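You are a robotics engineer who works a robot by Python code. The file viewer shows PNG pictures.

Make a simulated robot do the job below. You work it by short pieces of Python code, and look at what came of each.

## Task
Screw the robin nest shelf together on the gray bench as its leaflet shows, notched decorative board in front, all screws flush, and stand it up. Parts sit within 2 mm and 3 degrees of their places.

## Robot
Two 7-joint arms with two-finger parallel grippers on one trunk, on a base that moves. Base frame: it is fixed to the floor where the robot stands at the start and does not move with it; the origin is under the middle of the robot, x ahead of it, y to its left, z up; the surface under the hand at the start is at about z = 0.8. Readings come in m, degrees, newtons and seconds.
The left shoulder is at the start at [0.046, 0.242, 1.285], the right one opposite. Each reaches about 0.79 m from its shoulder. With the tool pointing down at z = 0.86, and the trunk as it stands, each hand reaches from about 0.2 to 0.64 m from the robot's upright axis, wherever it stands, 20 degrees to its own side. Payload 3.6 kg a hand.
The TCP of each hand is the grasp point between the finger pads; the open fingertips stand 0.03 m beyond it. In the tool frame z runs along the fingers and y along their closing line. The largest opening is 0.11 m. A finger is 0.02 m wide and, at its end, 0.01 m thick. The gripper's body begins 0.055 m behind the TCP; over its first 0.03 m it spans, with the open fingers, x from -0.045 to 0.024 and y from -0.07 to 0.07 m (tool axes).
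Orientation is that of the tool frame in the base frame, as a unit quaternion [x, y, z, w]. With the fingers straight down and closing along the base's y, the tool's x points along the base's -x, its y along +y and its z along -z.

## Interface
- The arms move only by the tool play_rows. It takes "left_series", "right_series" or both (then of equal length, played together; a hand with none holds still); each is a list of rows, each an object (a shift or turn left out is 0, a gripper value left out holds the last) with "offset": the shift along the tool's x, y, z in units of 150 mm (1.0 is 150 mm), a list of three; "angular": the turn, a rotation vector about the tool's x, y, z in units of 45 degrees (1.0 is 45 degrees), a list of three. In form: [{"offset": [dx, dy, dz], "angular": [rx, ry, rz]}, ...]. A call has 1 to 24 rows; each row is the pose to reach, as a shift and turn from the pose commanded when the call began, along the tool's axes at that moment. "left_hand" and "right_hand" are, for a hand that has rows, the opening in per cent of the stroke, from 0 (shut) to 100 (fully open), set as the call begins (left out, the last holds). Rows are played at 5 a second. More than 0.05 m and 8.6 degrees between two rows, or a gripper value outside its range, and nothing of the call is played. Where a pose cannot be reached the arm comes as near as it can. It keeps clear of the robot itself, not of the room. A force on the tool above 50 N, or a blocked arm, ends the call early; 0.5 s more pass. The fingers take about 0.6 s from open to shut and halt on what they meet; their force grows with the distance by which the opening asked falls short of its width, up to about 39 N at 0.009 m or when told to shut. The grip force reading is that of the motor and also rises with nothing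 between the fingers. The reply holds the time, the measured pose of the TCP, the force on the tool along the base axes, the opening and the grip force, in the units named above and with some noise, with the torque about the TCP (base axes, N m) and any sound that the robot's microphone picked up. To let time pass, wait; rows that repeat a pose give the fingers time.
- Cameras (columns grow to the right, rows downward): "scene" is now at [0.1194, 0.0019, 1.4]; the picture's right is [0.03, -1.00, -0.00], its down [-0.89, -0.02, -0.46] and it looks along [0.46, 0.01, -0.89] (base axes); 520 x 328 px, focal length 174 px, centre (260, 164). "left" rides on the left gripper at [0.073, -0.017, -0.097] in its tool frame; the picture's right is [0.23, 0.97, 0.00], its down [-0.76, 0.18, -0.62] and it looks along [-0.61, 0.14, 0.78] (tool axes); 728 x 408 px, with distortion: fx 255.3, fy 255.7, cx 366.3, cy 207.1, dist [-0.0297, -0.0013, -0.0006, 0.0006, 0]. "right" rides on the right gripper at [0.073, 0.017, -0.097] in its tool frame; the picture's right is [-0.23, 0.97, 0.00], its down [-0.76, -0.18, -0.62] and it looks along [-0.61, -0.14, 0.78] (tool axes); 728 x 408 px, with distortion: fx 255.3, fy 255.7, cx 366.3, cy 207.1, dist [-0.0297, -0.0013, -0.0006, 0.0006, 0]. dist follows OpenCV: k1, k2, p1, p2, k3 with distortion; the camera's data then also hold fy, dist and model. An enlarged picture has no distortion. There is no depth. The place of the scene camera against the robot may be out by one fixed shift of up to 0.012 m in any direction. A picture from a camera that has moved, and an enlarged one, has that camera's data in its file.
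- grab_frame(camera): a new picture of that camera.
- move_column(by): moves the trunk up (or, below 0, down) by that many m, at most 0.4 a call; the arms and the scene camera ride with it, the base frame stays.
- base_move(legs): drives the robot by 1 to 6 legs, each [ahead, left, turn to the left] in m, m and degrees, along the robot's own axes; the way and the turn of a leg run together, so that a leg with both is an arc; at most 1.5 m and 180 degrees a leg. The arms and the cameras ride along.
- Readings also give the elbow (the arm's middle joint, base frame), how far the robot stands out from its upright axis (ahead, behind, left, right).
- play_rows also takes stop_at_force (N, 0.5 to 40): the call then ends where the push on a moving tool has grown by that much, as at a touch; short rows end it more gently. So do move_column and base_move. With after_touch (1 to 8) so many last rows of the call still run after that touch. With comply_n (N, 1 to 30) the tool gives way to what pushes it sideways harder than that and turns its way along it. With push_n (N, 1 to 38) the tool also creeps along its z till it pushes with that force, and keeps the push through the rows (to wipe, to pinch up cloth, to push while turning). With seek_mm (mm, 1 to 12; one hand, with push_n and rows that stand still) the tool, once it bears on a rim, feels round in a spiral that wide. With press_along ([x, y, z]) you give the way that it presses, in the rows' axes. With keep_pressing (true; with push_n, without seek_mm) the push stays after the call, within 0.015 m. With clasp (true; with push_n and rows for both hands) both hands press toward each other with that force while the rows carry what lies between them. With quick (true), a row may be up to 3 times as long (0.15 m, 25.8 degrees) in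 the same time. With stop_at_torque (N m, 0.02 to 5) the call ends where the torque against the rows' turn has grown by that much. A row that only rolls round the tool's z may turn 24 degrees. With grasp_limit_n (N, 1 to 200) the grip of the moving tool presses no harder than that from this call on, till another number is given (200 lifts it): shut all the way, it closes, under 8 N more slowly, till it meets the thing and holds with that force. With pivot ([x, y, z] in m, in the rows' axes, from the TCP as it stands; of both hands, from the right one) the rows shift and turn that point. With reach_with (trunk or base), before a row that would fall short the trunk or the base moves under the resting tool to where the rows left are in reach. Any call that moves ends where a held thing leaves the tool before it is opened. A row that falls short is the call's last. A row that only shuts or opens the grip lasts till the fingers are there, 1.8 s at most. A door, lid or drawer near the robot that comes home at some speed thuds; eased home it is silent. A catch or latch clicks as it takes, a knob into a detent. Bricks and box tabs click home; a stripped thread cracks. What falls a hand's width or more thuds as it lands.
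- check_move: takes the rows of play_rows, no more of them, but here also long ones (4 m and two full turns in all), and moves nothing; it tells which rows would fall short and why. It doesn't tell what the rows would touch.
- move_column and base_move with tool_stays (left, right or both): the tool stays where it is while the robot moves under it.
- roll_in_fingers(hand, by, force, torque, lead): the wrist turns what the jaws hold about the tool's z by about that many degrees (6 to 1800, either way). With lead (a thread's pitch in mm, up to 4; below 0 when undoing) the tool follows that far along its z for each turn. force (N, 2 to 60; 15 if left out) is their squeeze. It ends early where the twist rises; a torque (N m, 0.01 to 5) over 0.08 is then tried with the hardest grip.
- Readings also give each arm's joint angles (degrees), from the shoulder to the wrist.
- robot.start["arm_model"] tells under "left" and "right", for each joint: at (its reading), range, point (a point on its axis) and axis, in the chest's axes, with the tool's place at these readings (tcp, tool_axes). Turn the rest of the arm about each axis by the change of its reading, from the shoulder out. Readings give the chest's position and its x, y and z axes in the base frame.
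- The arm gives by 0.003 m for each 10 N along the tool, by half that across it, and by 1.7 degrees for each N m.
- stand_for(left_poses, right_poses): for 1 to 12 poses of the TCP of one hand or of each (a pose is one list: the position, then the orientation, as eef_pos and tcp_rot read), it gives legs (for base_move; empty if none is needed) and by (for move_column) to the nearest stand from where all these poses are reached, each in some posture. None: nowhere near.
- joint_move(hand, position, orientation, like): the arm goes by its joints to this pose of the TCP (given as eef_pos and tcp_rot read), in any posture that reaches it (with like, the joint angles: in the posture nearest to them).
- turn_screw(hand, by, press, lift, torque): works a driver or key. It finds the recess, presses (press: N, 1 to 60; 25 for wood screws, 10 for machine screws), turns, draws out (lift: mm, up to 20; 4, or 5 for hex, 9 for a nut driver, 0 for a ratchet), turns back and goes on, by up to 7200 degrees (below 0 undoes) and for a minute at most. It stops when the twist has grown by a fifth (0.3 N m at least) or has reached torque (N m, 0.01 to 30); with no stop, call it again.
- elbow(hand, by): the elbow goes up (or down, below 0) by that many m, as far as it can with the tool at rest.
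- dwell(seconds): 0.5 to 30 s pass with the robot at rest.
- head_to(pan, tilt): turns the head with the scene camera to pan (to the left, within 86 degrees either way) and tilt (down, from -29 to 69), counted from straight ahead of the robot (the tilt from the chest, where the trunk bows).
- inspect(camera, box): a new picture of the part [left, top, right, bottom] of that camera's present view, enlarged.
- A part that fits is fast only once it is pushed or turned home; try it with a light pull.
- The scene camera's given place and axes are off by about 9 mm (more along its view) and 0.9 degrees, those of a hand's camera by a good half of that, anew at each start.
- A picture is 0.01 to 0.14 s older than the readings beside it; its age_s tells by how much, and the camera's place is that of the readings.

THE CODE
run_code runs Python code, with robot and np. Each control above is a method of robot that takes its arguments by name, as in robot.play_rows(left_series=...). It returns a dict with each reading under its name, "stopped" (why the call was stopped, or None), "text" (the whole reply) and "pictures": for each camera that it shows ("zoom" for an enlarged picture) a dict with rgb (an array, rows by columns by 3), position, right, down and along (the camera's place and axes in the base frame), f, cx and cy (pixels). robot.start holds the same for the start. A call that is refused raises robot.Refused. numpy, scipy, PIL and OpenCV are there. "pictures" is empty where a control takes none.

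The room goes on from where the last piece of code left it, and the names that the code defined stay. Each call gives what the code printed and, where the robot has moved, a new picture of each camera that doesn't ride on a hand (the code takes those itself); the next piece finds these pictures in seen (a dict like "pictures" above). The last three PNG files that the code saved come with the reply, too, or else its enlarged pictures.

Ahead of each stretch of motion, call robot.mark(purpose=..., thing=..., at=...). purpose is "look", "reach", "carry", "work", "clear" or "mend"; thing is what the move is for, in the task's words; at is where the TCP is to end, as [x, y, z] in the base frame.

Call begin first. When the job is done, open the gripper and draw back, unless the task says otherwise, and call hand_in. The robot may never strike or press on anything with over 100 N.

Request:
begin()

```text
The code runs in /workdir/runs/start0.
time_s: 0.0
left_eef_pos: [0.4117, 0.0083, 1.1296]
left_tcp_rot: [-0.001, 1.0, 0.0, -0.001]
left_wrist_force: [-0.3, 0.0, -0.3]
left_moment: [0.0, -0.03, 0.01]
left_finger_gap: 0.1101
left_finger_force: 0.0
left_joint angles: [109.1, 13.6, -101.2, 98.9, 132.7, -96.6, 112.1]
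left_elbow: [0.3453, 0.2871, 1.3625]
right_eef_pos: [0.204, -0.561, 1.0659]
right_tcp_rot: [0.0, 1.0, -0.001, 0.0]
right_wrist_force: [0.5, -0.6, 0.0]
right_moment: [-0.03, -0.04, 0.03]
right_finger_gap: 0.11
right_finger_force: 0.1
right_joint angles: [73.8, 7.8, 84.6, 118.6, 53.9, 135.3, 6.2]
right_elbow: [0.3326, -0.315, 1.18]
trunk travel left (down, up): [-0.4, 0.363]
robot x, y, heading: [0.0007, -0.0007, 0.0]
stands out: [0.468, 0.28, 0.345, 0.631]
chest position: [0.0264, 0.0001, 1.2866]
chest axes: [[0.9973, 0.0, -0.0733], [0.0, 1.0, 0.0002], [0.0733, -0.0002, 0.9973]]
head pan, tilt: [1.6, 62.7]
at 0 s; pictures: scene
```

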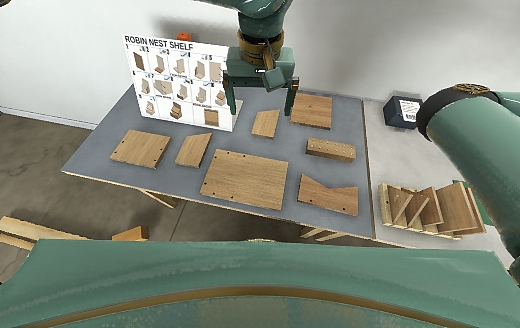

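```python
from PIL import Image
import json
print(robot.start.keys())
print(robot.start['text'] if 'text' in robot.start else '')
print(json.dumps(robot.start['arm_model'],default=lambda o:o.tolist()))
def save(p,name):
    Image.fromarray(p['rgb']).save(name)
r=robot.inspect(camera='scene',box=[115,25,245,135]); p=r['pictures']['zoom']; save(p,'z1.png'); print(p['rgb'].shape,{k:v for k,v in p.items() if k!='rgb'})
r=robot.grab_frame(camera='left'); save(r['pictures']['left'],'l.png')
r=robot.grab_frame(camera='right'); save(r['pictures']['right'],'r.png')
```

```text
dict_keys(['stopped', 'text', 'time_s', 'left_eef_pos', 'left_tcp_rot', 'left_wrist_force', 'left_moment', 'left_finger_gap', 'left_finger_force', 'left_joint angles', 'left_elbow', 'right_eef_pos', 'right_tcp_rot', 'right_wrist_force', 'right_moment', 'right_finger_gap', 'right_finger_force', 'right_joint angles', 'right_elbow', 'trunk travel left (down, up)', 'robot x, y, heading', 'stands out', 'chest position', 'chest axes', 'head pan, tilt', 'pictures', 'arm_model'])
time_s: 0.0
left_eef_pos: [0.4117, 0.0083, 1.1296]
left_tcp_rot: [-0.001, 1.0, 0.0, -0.001]
left_wrist_force: [-0.3, 0.0, -0.3]
left_moment: [0.0, -0.03, 0.01]
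left_finger_gap: 0.1101
left_finger_force: 0.0
left_joint angles: [109.1, 13.6, -101.2, 98.9, 132.7, -96.6, 112.1]
left_elbow: [0.3453, 0.2871, 1.3625]
right_eef_pos: [0.204, -0.561, 1.0659]
right_tcp_rot: [0.0, 1.0, -0.001, 0.0]
right_wrist_force: [0.5, -0.6, 0.0]
right_moment: [-0.03, -0.04, 0.03]
right_finger_gap: 0.11
right_finger_force: 0.1
right_joint angles: [73.8, 7.8, 84.6, 118.6, 53.9, 135.3, 6.2]
right_elbow: [0.3326, -0.315, 1.18]
trunk travel left (down, up): [-0.4, 0.363]
robot x, y, heading: [0.0007, -0.0007, 0.0]
stands out: [0.468, 0.28, 0.345, 0.631]
chest position: [0.0264, 0.0001, 1.2866]
chest axes: [[0.9973, 0.0, -0.0733], [0.0, 1.0, 0.0002], [0.0733, -0.0002, 0.9973]]
head pan, tilt: [1.6, 62.7]
{"left": {"at": [109.12, 13.64, -101.16, 98.94, 132.7, -96.55, 112.08], "range": [[-66.0, 170.0], [-23.0, 147.0], [-147.0, 147.0], [2.0, 144.0], [-164.0, 164.0], [-164.0, 164.0], [-172.0, 172.0]], "point": [[0.0194, 0.1739, 0.0002], [0.0194, 0.2419, 0.0002], [0.1053, 0.264, 0.03], [0.3141, 0.2877, 0.0965], [0.3543, 0.2, 0.0909], [0.3809, 0.0084, 0.0606], [0.3849, 0.0084, 0.0057]], "axis": [[0.0, -1.0, 0.0002], [-0.3279, 0.0002, 0.9447], [-0.918, -0.2359, -0.3187], [0.2786, 0.1879, -0.9418], [-0.136, 0.9785, 0.155], [-0.8367, 0.325, 0.4408], [-0.0723, 0.0002, 0.9974]], "slides": [false, false, false, false, false, false, false], "tcp": [0.3947, 0.0083, -0.1289], "tool_axes": [[-0.9974, -0.0008, -0.0723], [-0.0008, 1.0, -0.0002], [0.0723, -0.0002, -0.9974]]}, "right": {"at": [73.8, 7.78, 84.57, 118.59, 53.89, 135.27, 6.16], "range": [[-66.0, 170.0], [-23.0, 147.0], [-147.0, 147.0], [2.0, 144.0], [-164.0, 164.0], [-164.0, 164.0], [-172.0, 172.0]], "point": [[0.0194, -0.1735, 0.0003], [0.0194, -0.2415, 0.0003], [0.1085, -0.2542, -0.0256], [0.3133, -0.3125, -0.0821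], [0.2859, -0.4036, -0.0648], [0.179, -0.5605, -0.0168], [0.183, -0.5606, -0.0716]], "axis": [[0.0, -1.0, 0.0002], [-0.2785, -0.0001, -0.9604], [0.9516, -0.1354, -0.2759], [-0.2895, -0.0939, -0.9525], [-0.5459, -0.8012, 0.245], [0.1292, -0.8621, -0.49], [0.0734, -0.0023, -0.9973]], "slides": [false, false, false, false, false, false, false], "tcp": [0.1929, -0.5609, -0.2063], "tool_axes": [[-0.9973, 0.0001, -0.0734], [0.0003, 1.0, -0.0023], [0.0734, -0.0023, -0.9973]]}}
(328, 520, 3) {'position': array([0.1194, 0.0019, 1.4   ]), 'right': array([ 2.760e-02, -9.996e-01, -2.000e-04]), 'down': array([-0.8881, -0.0245, -0.459 ]), 'along': array([ 0.4588,  0.0128, -0.8884]), 'f': 519.9, 'cx': 498.5, 'cy': 414.5, 'age_s': 0.111}
at 0 s; pictures: z1.png, l.png, r.png
```

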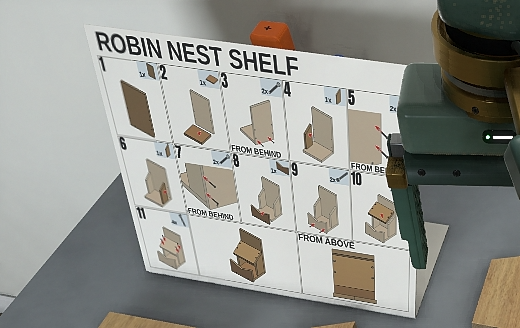

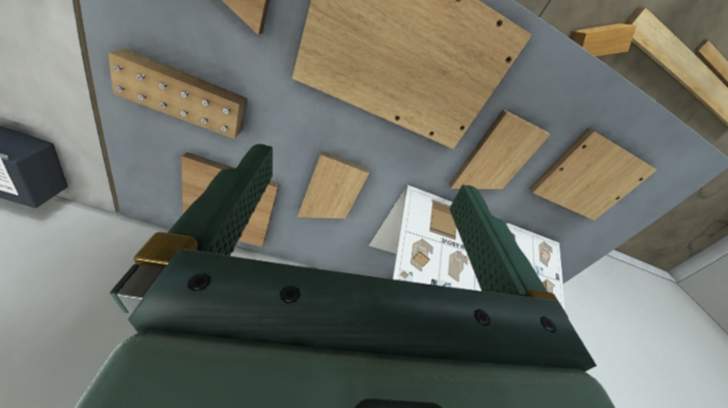

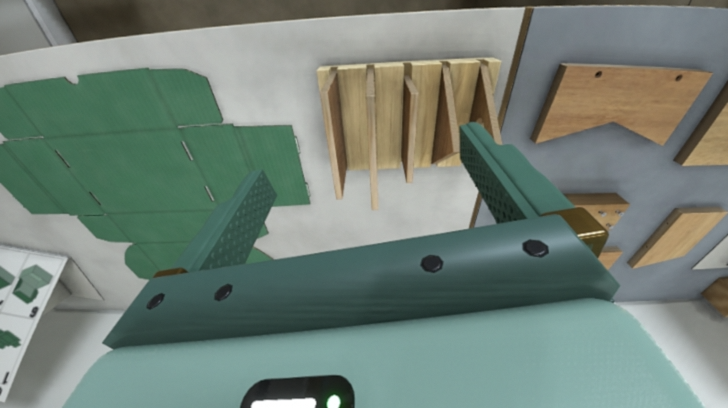

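```python
def zoom(cam,box,name,scale=2):
    r=robot.inspect(camera=cam,box=[int(b) for b in box]); p=r['pictures']['zoom']
    im=Image.fromarray(p['rgb']); 
    if scale!=1: im=im.resize((int(im.width*scale),int(im.height*scale)),Image.LANCZOS)
    im.save(name); return p
zoom('scene',[122,44,182,82],'z1.png',2.5)
zoom('scene',[172,48,232,86],'z2.png',2.5)
zoom('scene',[128,70,188,108],'z3.png',2.5)
```

```text
at 0 s; pictures: z1.png, z2.png, z3.png
```

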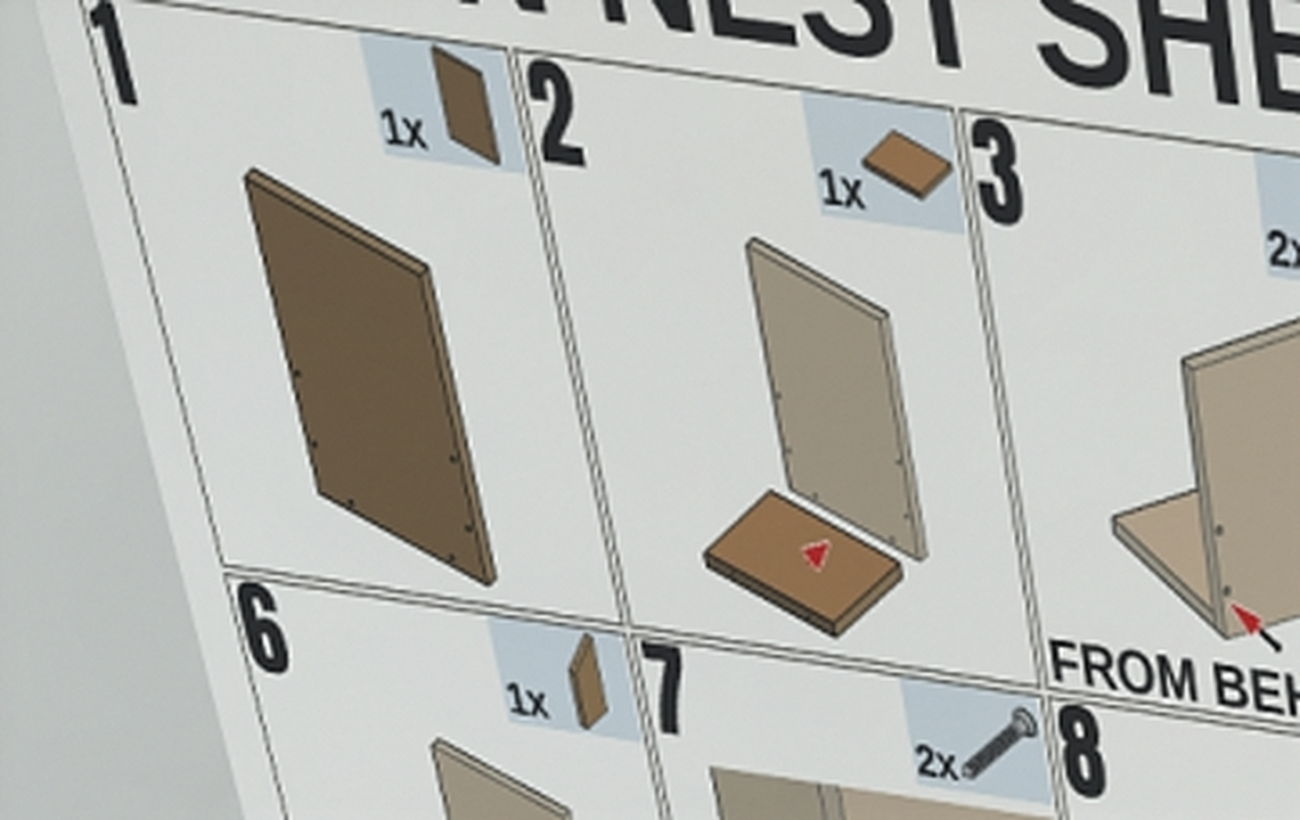

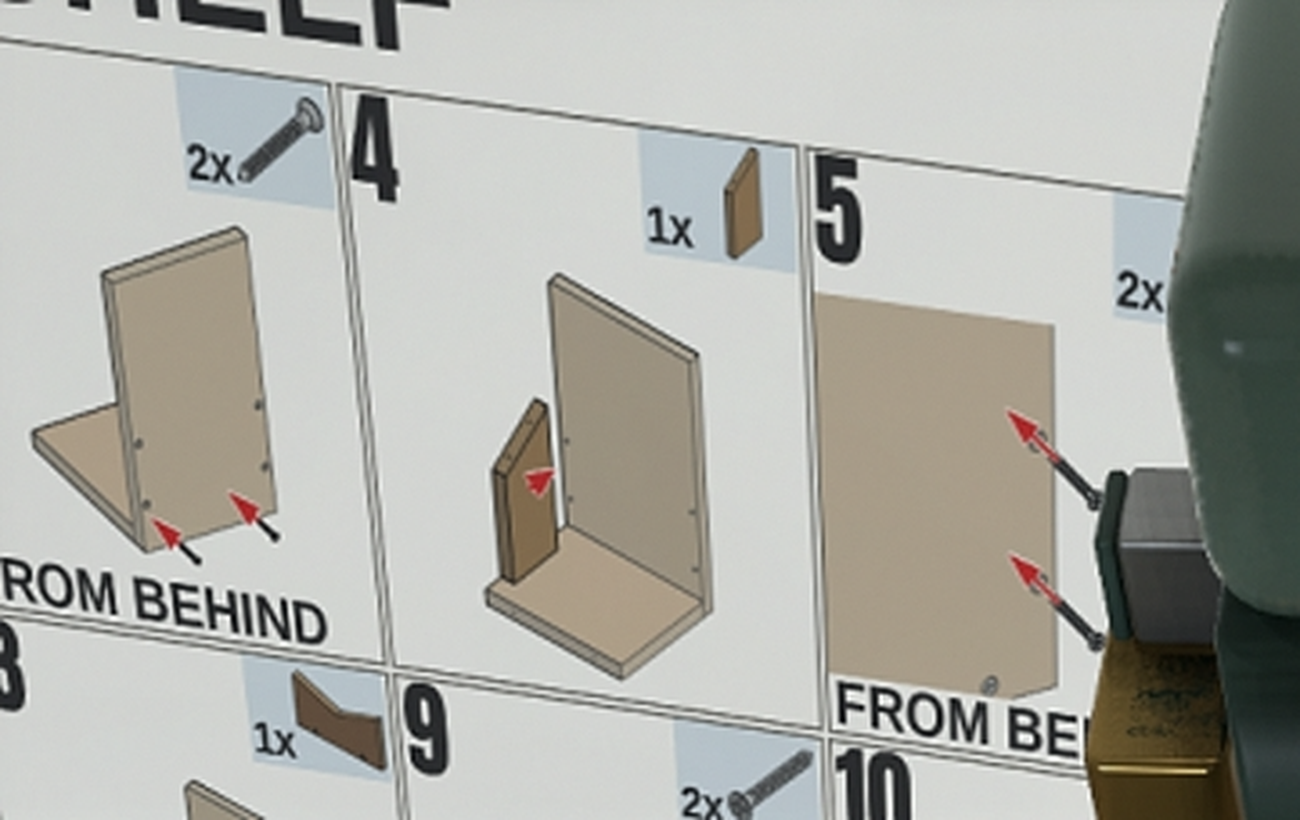

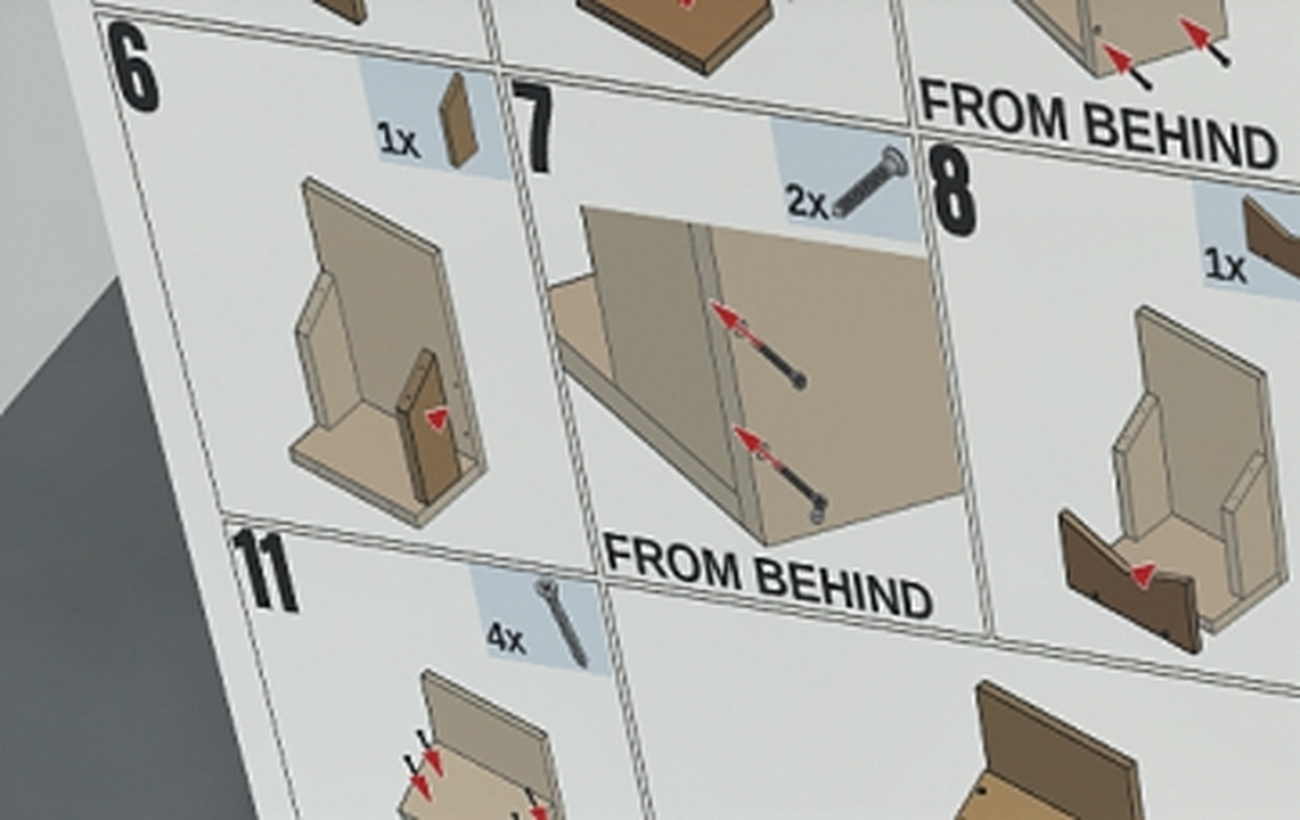

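```python
zoom('scene',[175,75,235,113],'z1.png',2.5)
zoom('scene',[132,92,192,130],'z2.png',2.5)
zoom('scene',[175,97,235,135],'z3.png',2.5)
```

```text
at 0 s; pictures: z1.png, z2.png, z3.png
```

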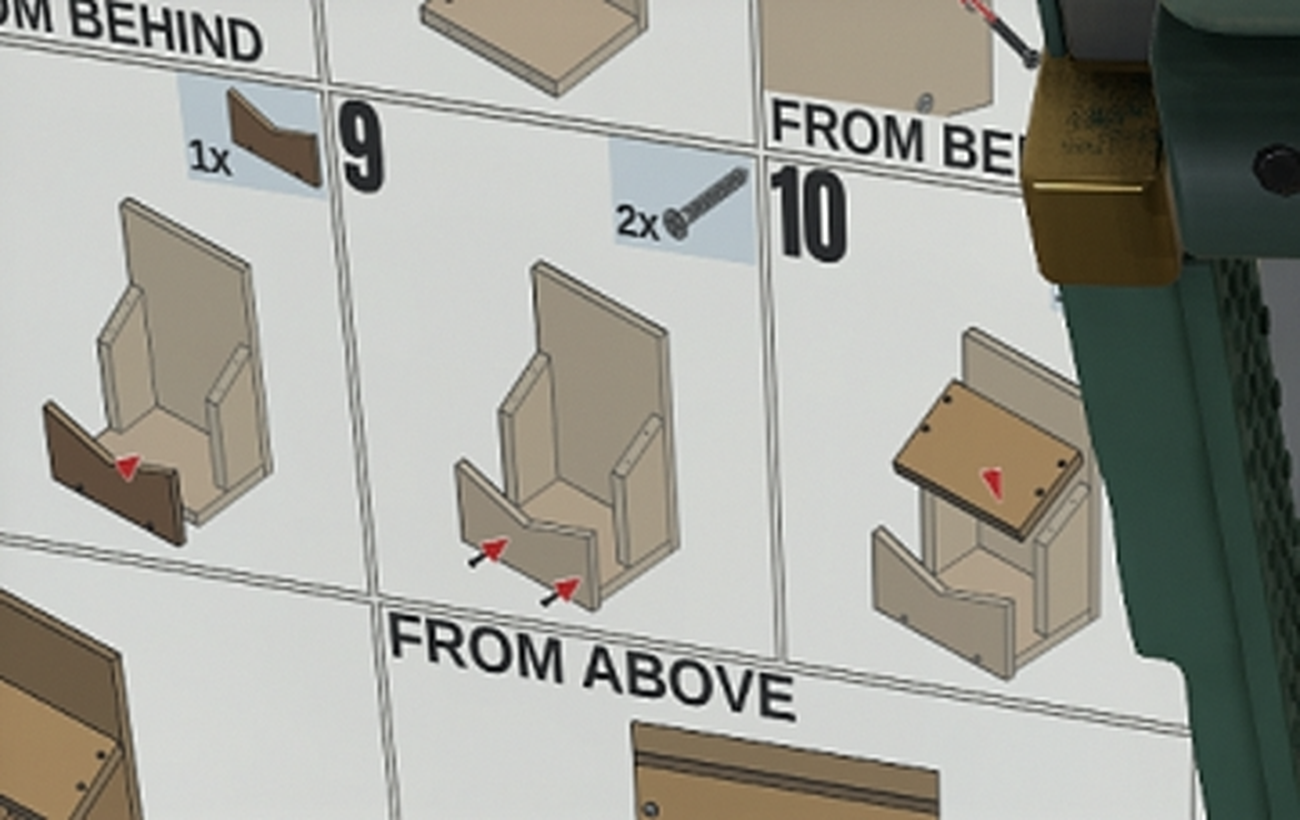

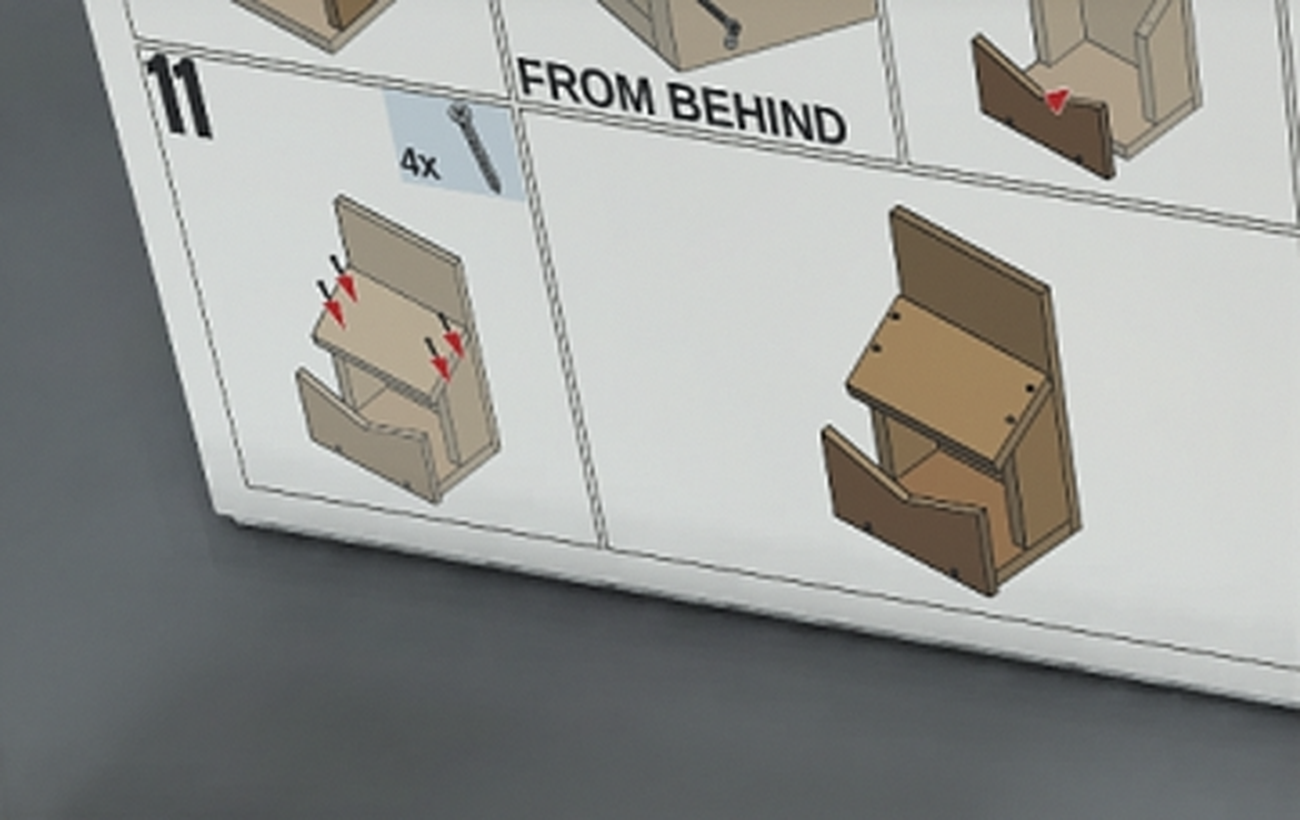

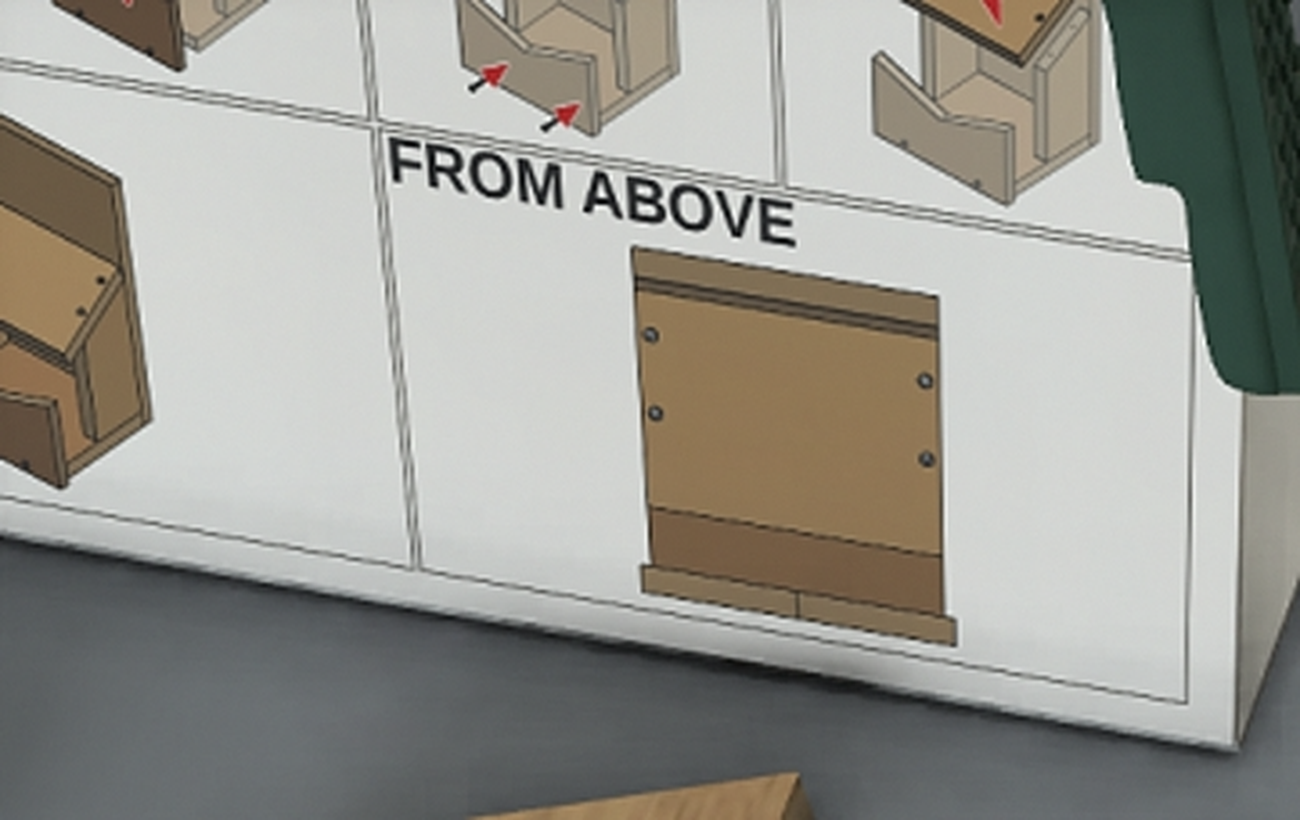

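```python
zoom('scene',[100,105,230,187],'z1.png',2.5)
zoom('scene',[190,135,320,217],'z2.png',2.5)
zoom('scene',[245,85,375,167],'z3.png',2.5)
```

```text
at 0 s; pictures: z1.png, z2.png, z3.png
```

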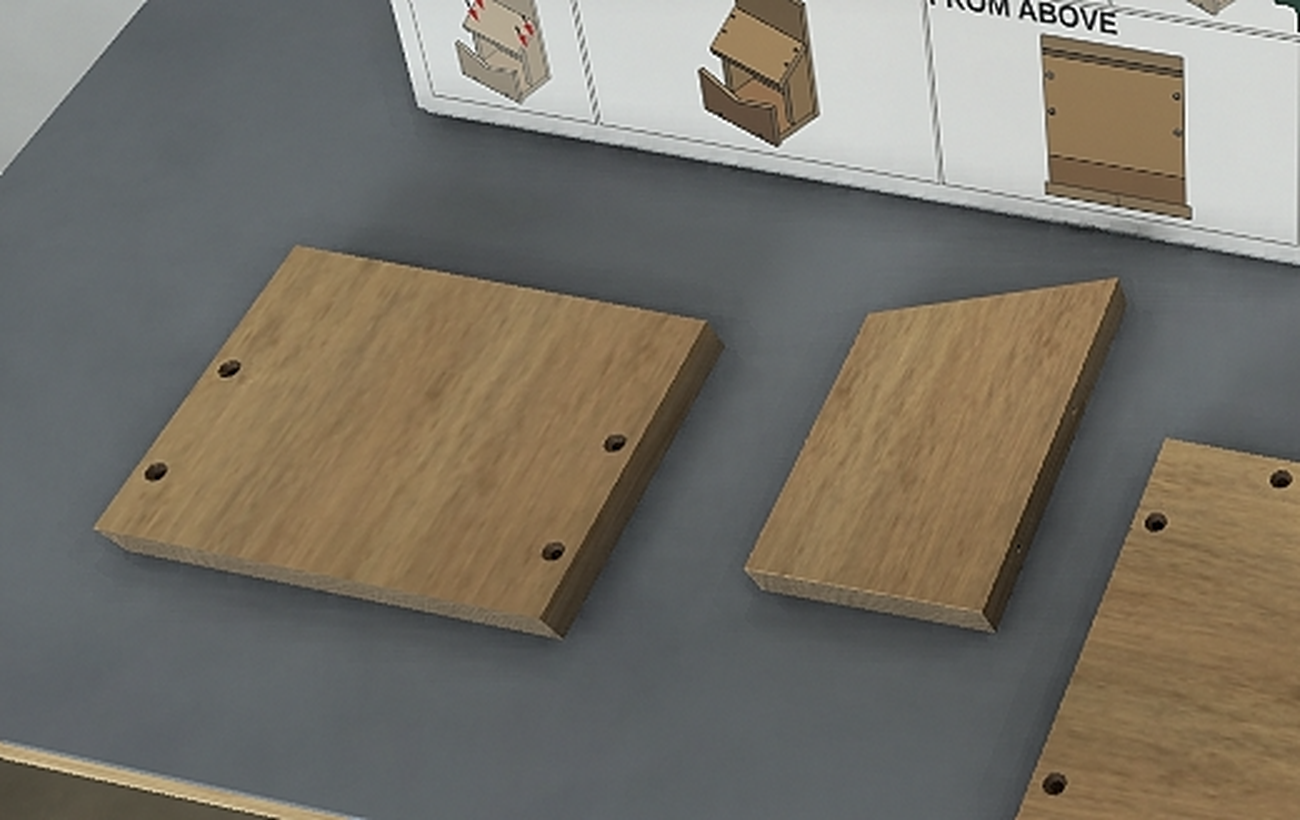

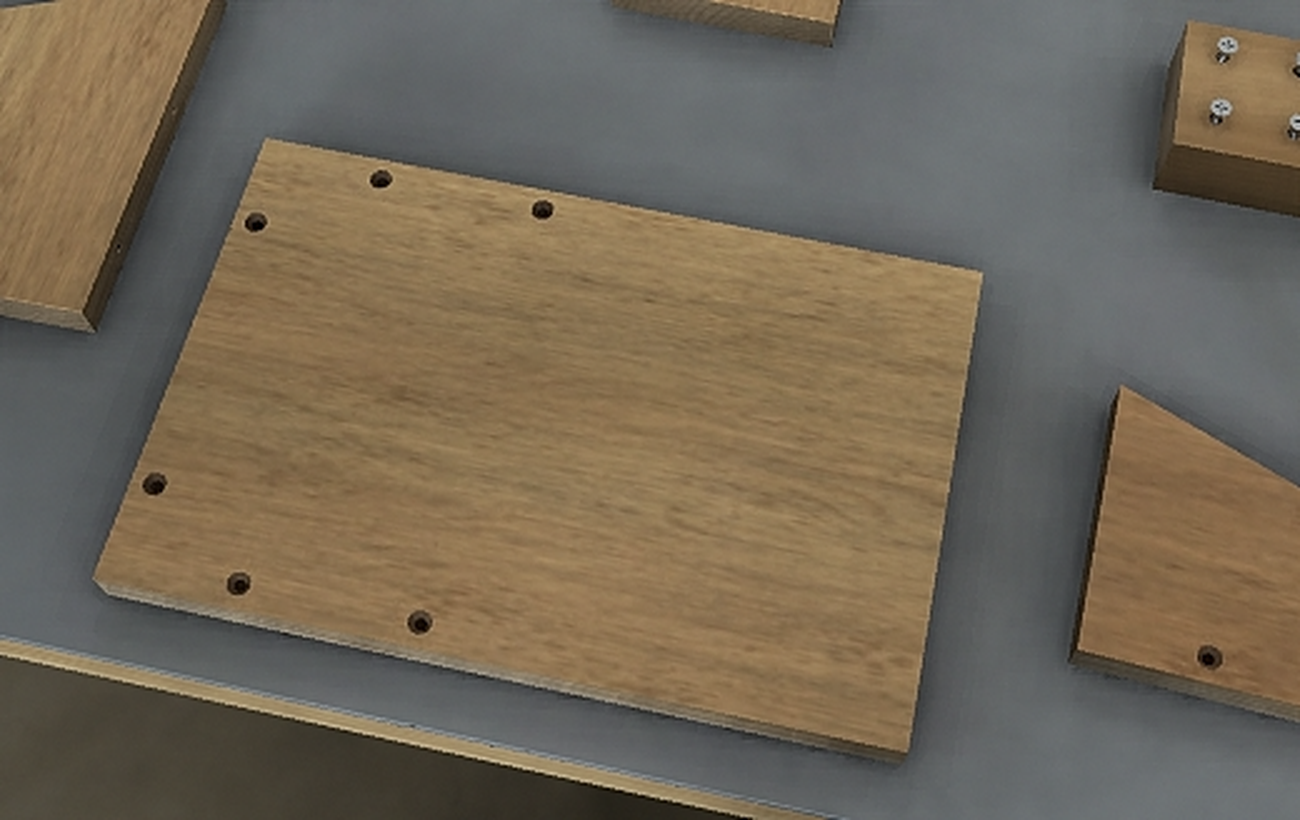

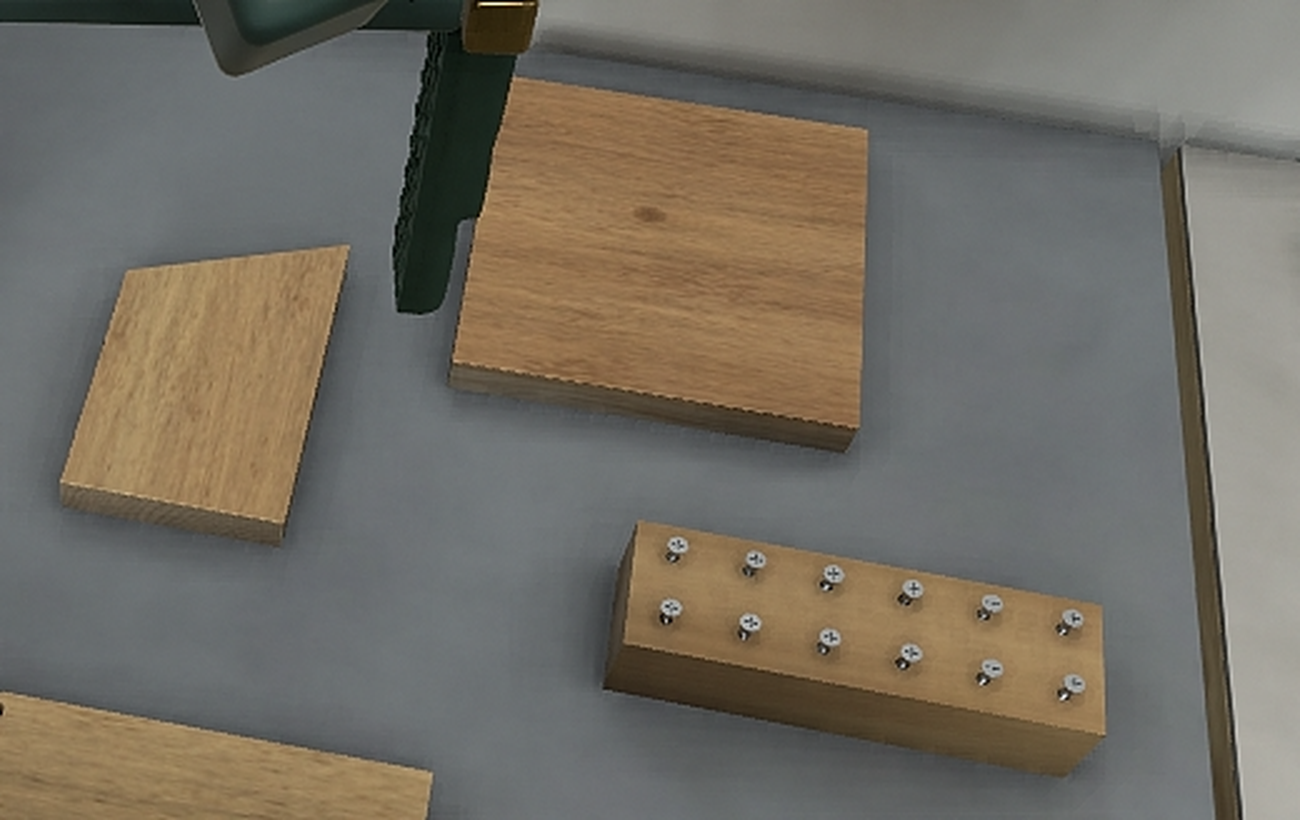

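```python
zoom('scene',[280,140,410,222],'z1.png',2.5)
zoom('scene',[155,15,215,53],'z2.png',2.5)
zoom('scene',[360,80,520,250],'z3.png',2.5)
```

```text
at 0 s; pictures: z1.png, z2.png, z3.png
```

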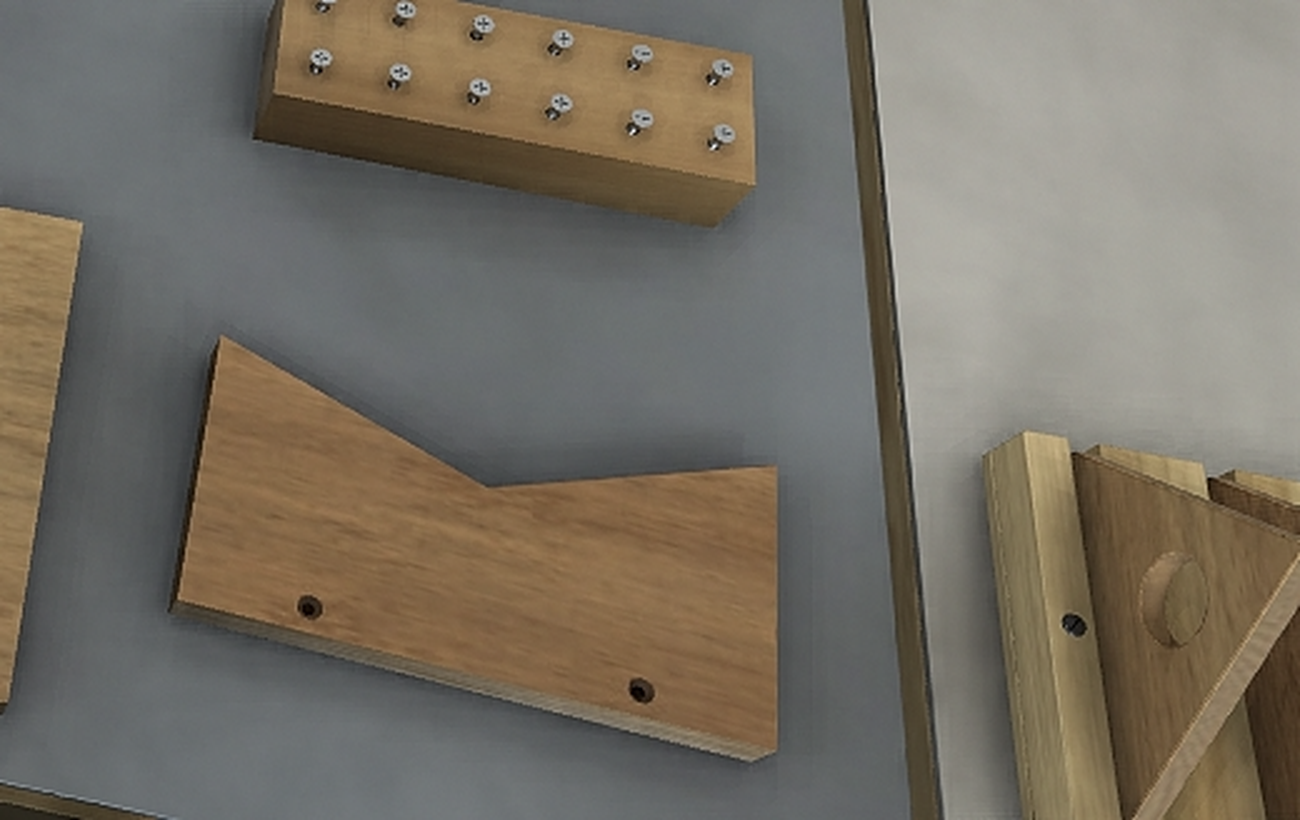

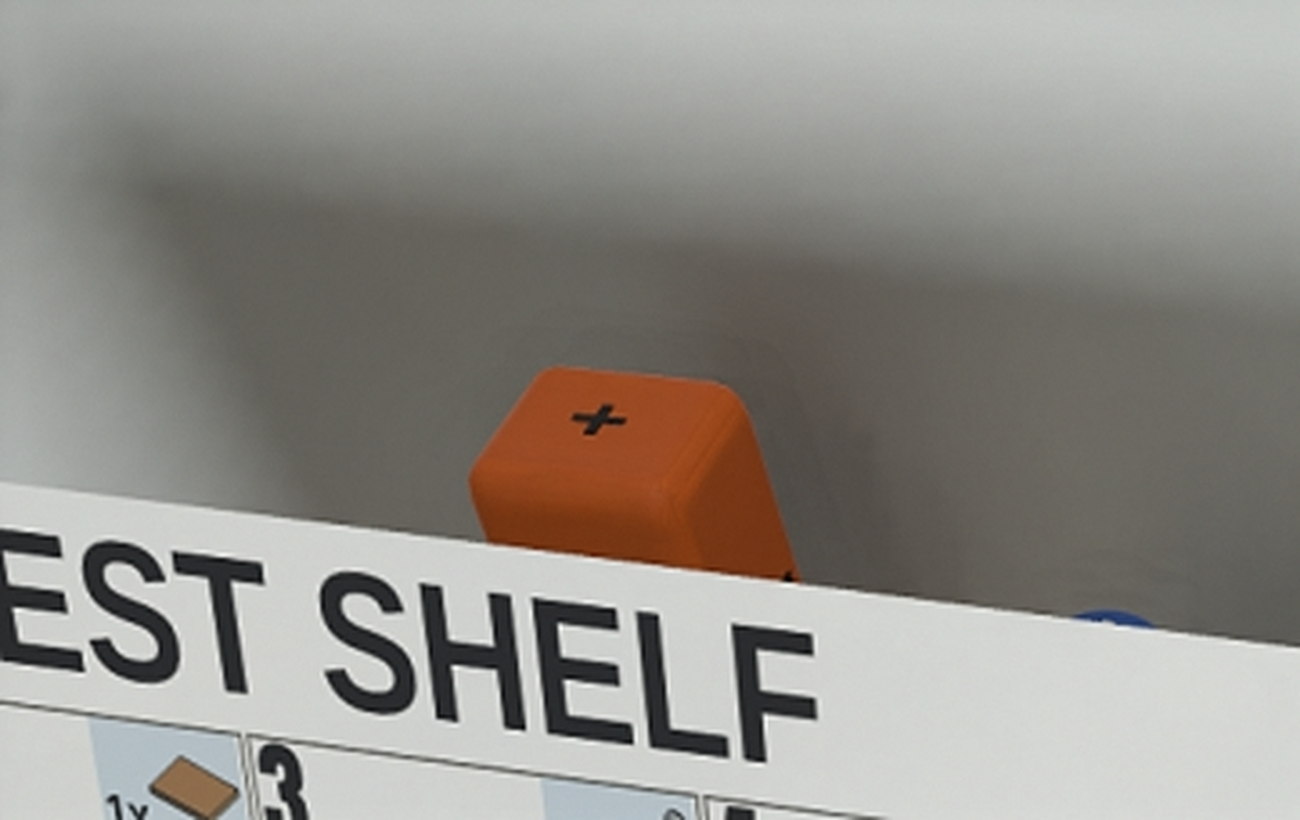

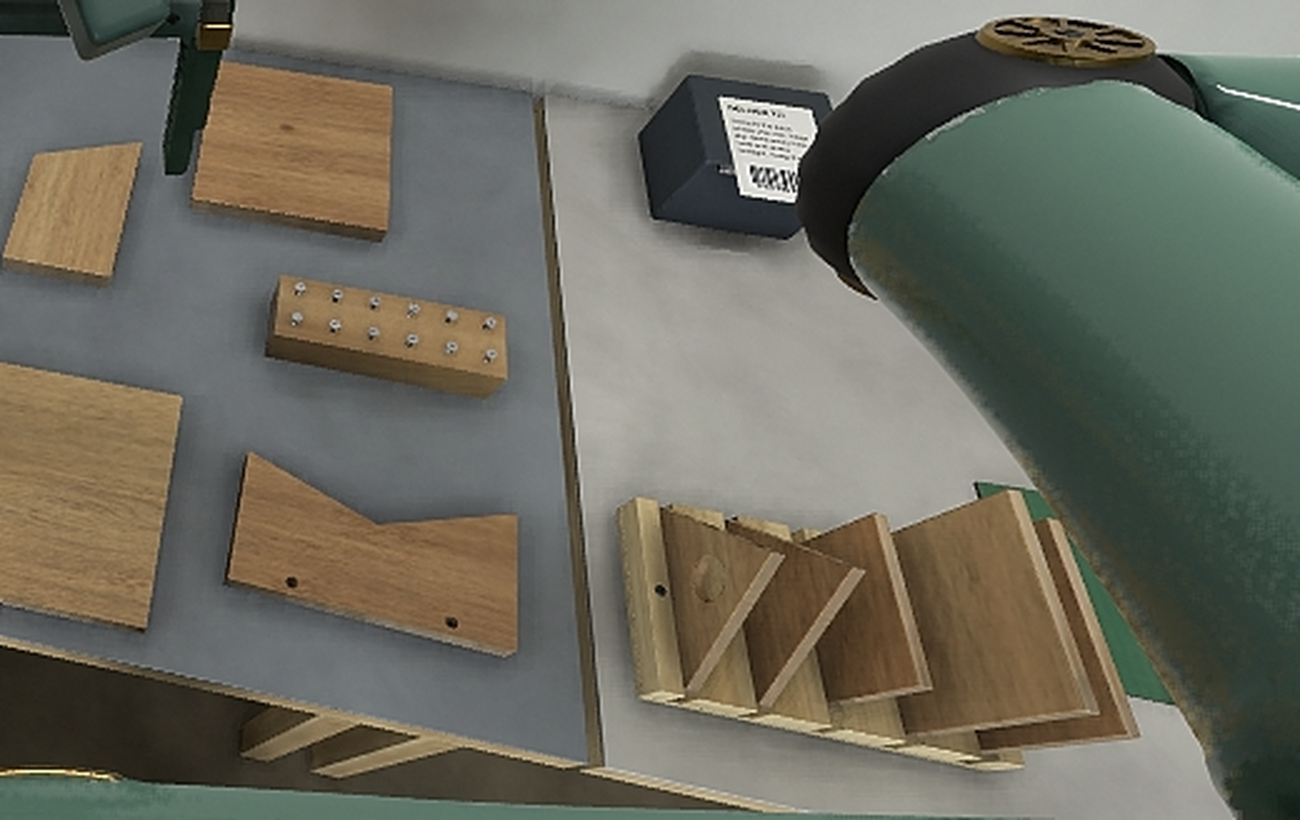

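```python
import cv2
from scipy.spatial.transform import Rotation as R
np.set_printoptions(precision=4,suppress=True,linewidth=150)
def ray(p,u,v):
    if 'dist' in p and p.get('dist') is not None:
        K=np.array([[p['f'],0,p['cx']],[0,p['fy'],p['cy']],[0,0,1.]])
        xy=cv2.undistortPoints(np.array([[[u,v]]],float),K,np.array(p['dist'],float))[0,0]
    else: xy=[(u-p['cx'])/p['f'],(v-p['cy'])/p['f']]
    d=xy[0]*np.array(p['right'])+xy[1]*np.array(p['down'])+np.array(p['along'])
    return np.array(p['position'],float),d/np.linalg.norm(d)
def hit(p,u,v,z):
    o,d=ray(p,u,v); return o+d*(z-o[2])/d[2]
S0=robot.start['pictures']['scene']
print({k:v for k,v in S0.items() if k!='rgb'})
L0=robot.grab_frame(camera='left')['pictures']['left']; print({k:v for k,v in L0.items() if k!='rgb'})
R0=robot.grab_frame(camera='right')['pictures']['right']; print({k:v for k,v in R0.items() if k!='rgb'})
for n,(u,v) in dict(bFL=(62,171),bFR=(375,238),bBR=(362,99),bBL=(135,84),leafL=(142,116),leafR=(232,131)).items(): print(n,hit(S0,u,v,0.8))
def zp(box,u,v,s=2.5): # pixel in enlarged -> scene pixel
    k=(box[2]-box[0])/520/s; return box[0]+u*k, box[1]+v*k
for n,box,pts,z in [('roof',[100,105,230,187],[(297,245),(707,321),(539,617),(94,528)],.815),('sideA',[100,105,230,187],[(868,314),(1117,278),(982,611),(745,570)],.815),
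  ('back',[190,135,320,217],[(266,138),(983,272),(908,752),(94,578)],.812),('sideB',[245,85,375,167],[(126,270),(349,245),(283,523),(61,482)],.815),
  ('floor',[245,85,375,167],[(512,77),(868,129),(858,428),(452,362)],.815),('block',[245,85,375,167],[(638,521),(1102,606),(1105,735),(625,643)],.84),
  ('front',[280,140,410,222],[(220,336),(486,487),(777,465),(776,752),(177,599)],.812)]:
    P=np.array([hit(S0,*zp(box,*q),z) for q in pts]); print(n); print(P); print(np.linalg.norm(P-np.roll(P,-1,0),axis=1))
```

```text
{'position': array([0.1194, 0.0019, 1.4   ]), 'right': array([ 0.0276, -0.9996, -0.0002]), 'down': array([-0.8881, -0.0245, -0.459 ]), 'along': array([ 0.4588,  0.0128, -0.8884]), 'f': 174.3, 'cx': 260.0, 'cy': 164.0, 'age_s': 0.111}
{'position': array([ 0.3384, -0.0083,  1.2245]), 'right': array([-0.2265,  0.974 ,  0.0005]), 'down': array([0.7622, 0.177 , 0.6227]), 'along': array([ 0.6064,  0.1414, -0.7826]), 'f': 255.3, 'cx': 366.3, 'cy': 207.1, 'fy': 255.7, 'dist': array([-0.0297, -0.0013, -0.0006,  0.0006,  0.    ]), 'model': 'radial', 'age_s': 0.118}
{'position': array([ 0.1325, -0.5446,  1.1629]), 'right': array([ 0.2271,  0.9739, -0.0019]), 'down': array([ 0.7612, -0.1763,  0.6241]), 'along': array([ 0.6075, -0.1431, -0.7813]), 'f': 255.3, 'cx': 366.3, 'cy': 207.1, 'fy': 255.7, 'dist': array([-0.0297, -0.0013, -0.0006,  0.0006,  0.    ]), 'model': 'radial', 'age_s': 0.118}
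bFL [0.3787 0.7612 0.8   ]
bFR [ 0.1748 -0.362   0.8   ]
bBR [ 0.7937 -0.469   0.8   ]
bBL [0.8691 0.658  0.8   ]
leafL [0.6586 0.5502 0.8   ]
leafR [0.5854 0.1352 0.8   ]
roof
[[0.5698 0.5631 0.815 ]
 [0.5357 0.3803 0.815 ]
 [0.3992 0.4076 0.815 ]
 [0.4324 0.5906 0.815 ]]
[0.186  0.1392 0.186  0.1401]
sideA
[[0.541  0.315  0.815 ]
 [0.5621 0.2154 0.815 ]
 [0.4063 0.242  0.815 ]
 [0.4211 0.3354 0.815 ]]
[0.1018 0.1581 0.0945 0.1216]
back
[[ 0.4863  0.1848  0.812 ]
 [ 0.4338 -0.0974  0.812 ]
 [ 0.2514 -0.0639  0.812 ]
 [ 0.3039  0.2192  0.812 ]]
[0.287  0.1855 0.2879 0.1857]
sideB
[[ 0.6825  0.0283  0.815 ]
 [ 0.7003 -0.0717  0.815 ]
 [ 0.5463 -0.0408  0.815 ]
 [ 0.5646  0.0513  0.815 ]]
[0.1015 0.1571 0.0939 0.1202]
floor
[[ 0.8106 -0.1524  0.815 ]
 [ 0.7802 -0.3172  0.815 ]
 [ 0.6021 -0.2844  0.815 ]
 [ 0.6335 -0.1145  0.815 ]]
[0.1676 0.1811 0.1727 0.1811]
block
[[ 0.5328 -0.1784  0.84  ]
 [ 0.4978 -0.3518  0.84  ]
 [ 0.441  -0.3403  0.84  ]
 [ 0.4761 -0.1678  0.84  ]]
[0.1769 0.0579 0.176  0.0577]
front
[[ 0.3874 -0.1457  0.812 ]
 [ 0.3314 -0.235   0.812 ]
 [ 0.3425 -0.3397  0.812 ]
 [ 0.242  -0.3165  0.812 ]
 [ 0.288  -0.1228  0.812 ]]
[0.1054 0.1054 0.1032 0.1991 0.1021]
at 0 s; pictures: none, as the robot has not moved
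```

```python
zoom('right',[608,240,728,340],'z1.png',1.5)
zoom('scene',[280,105,340,143],'z2.png',2.5)
zoom('left',[160,130,400,265],'z3.png',1.8)
```

```text
at 0 s; pictures: z1.png, z2.png, z3.png
```

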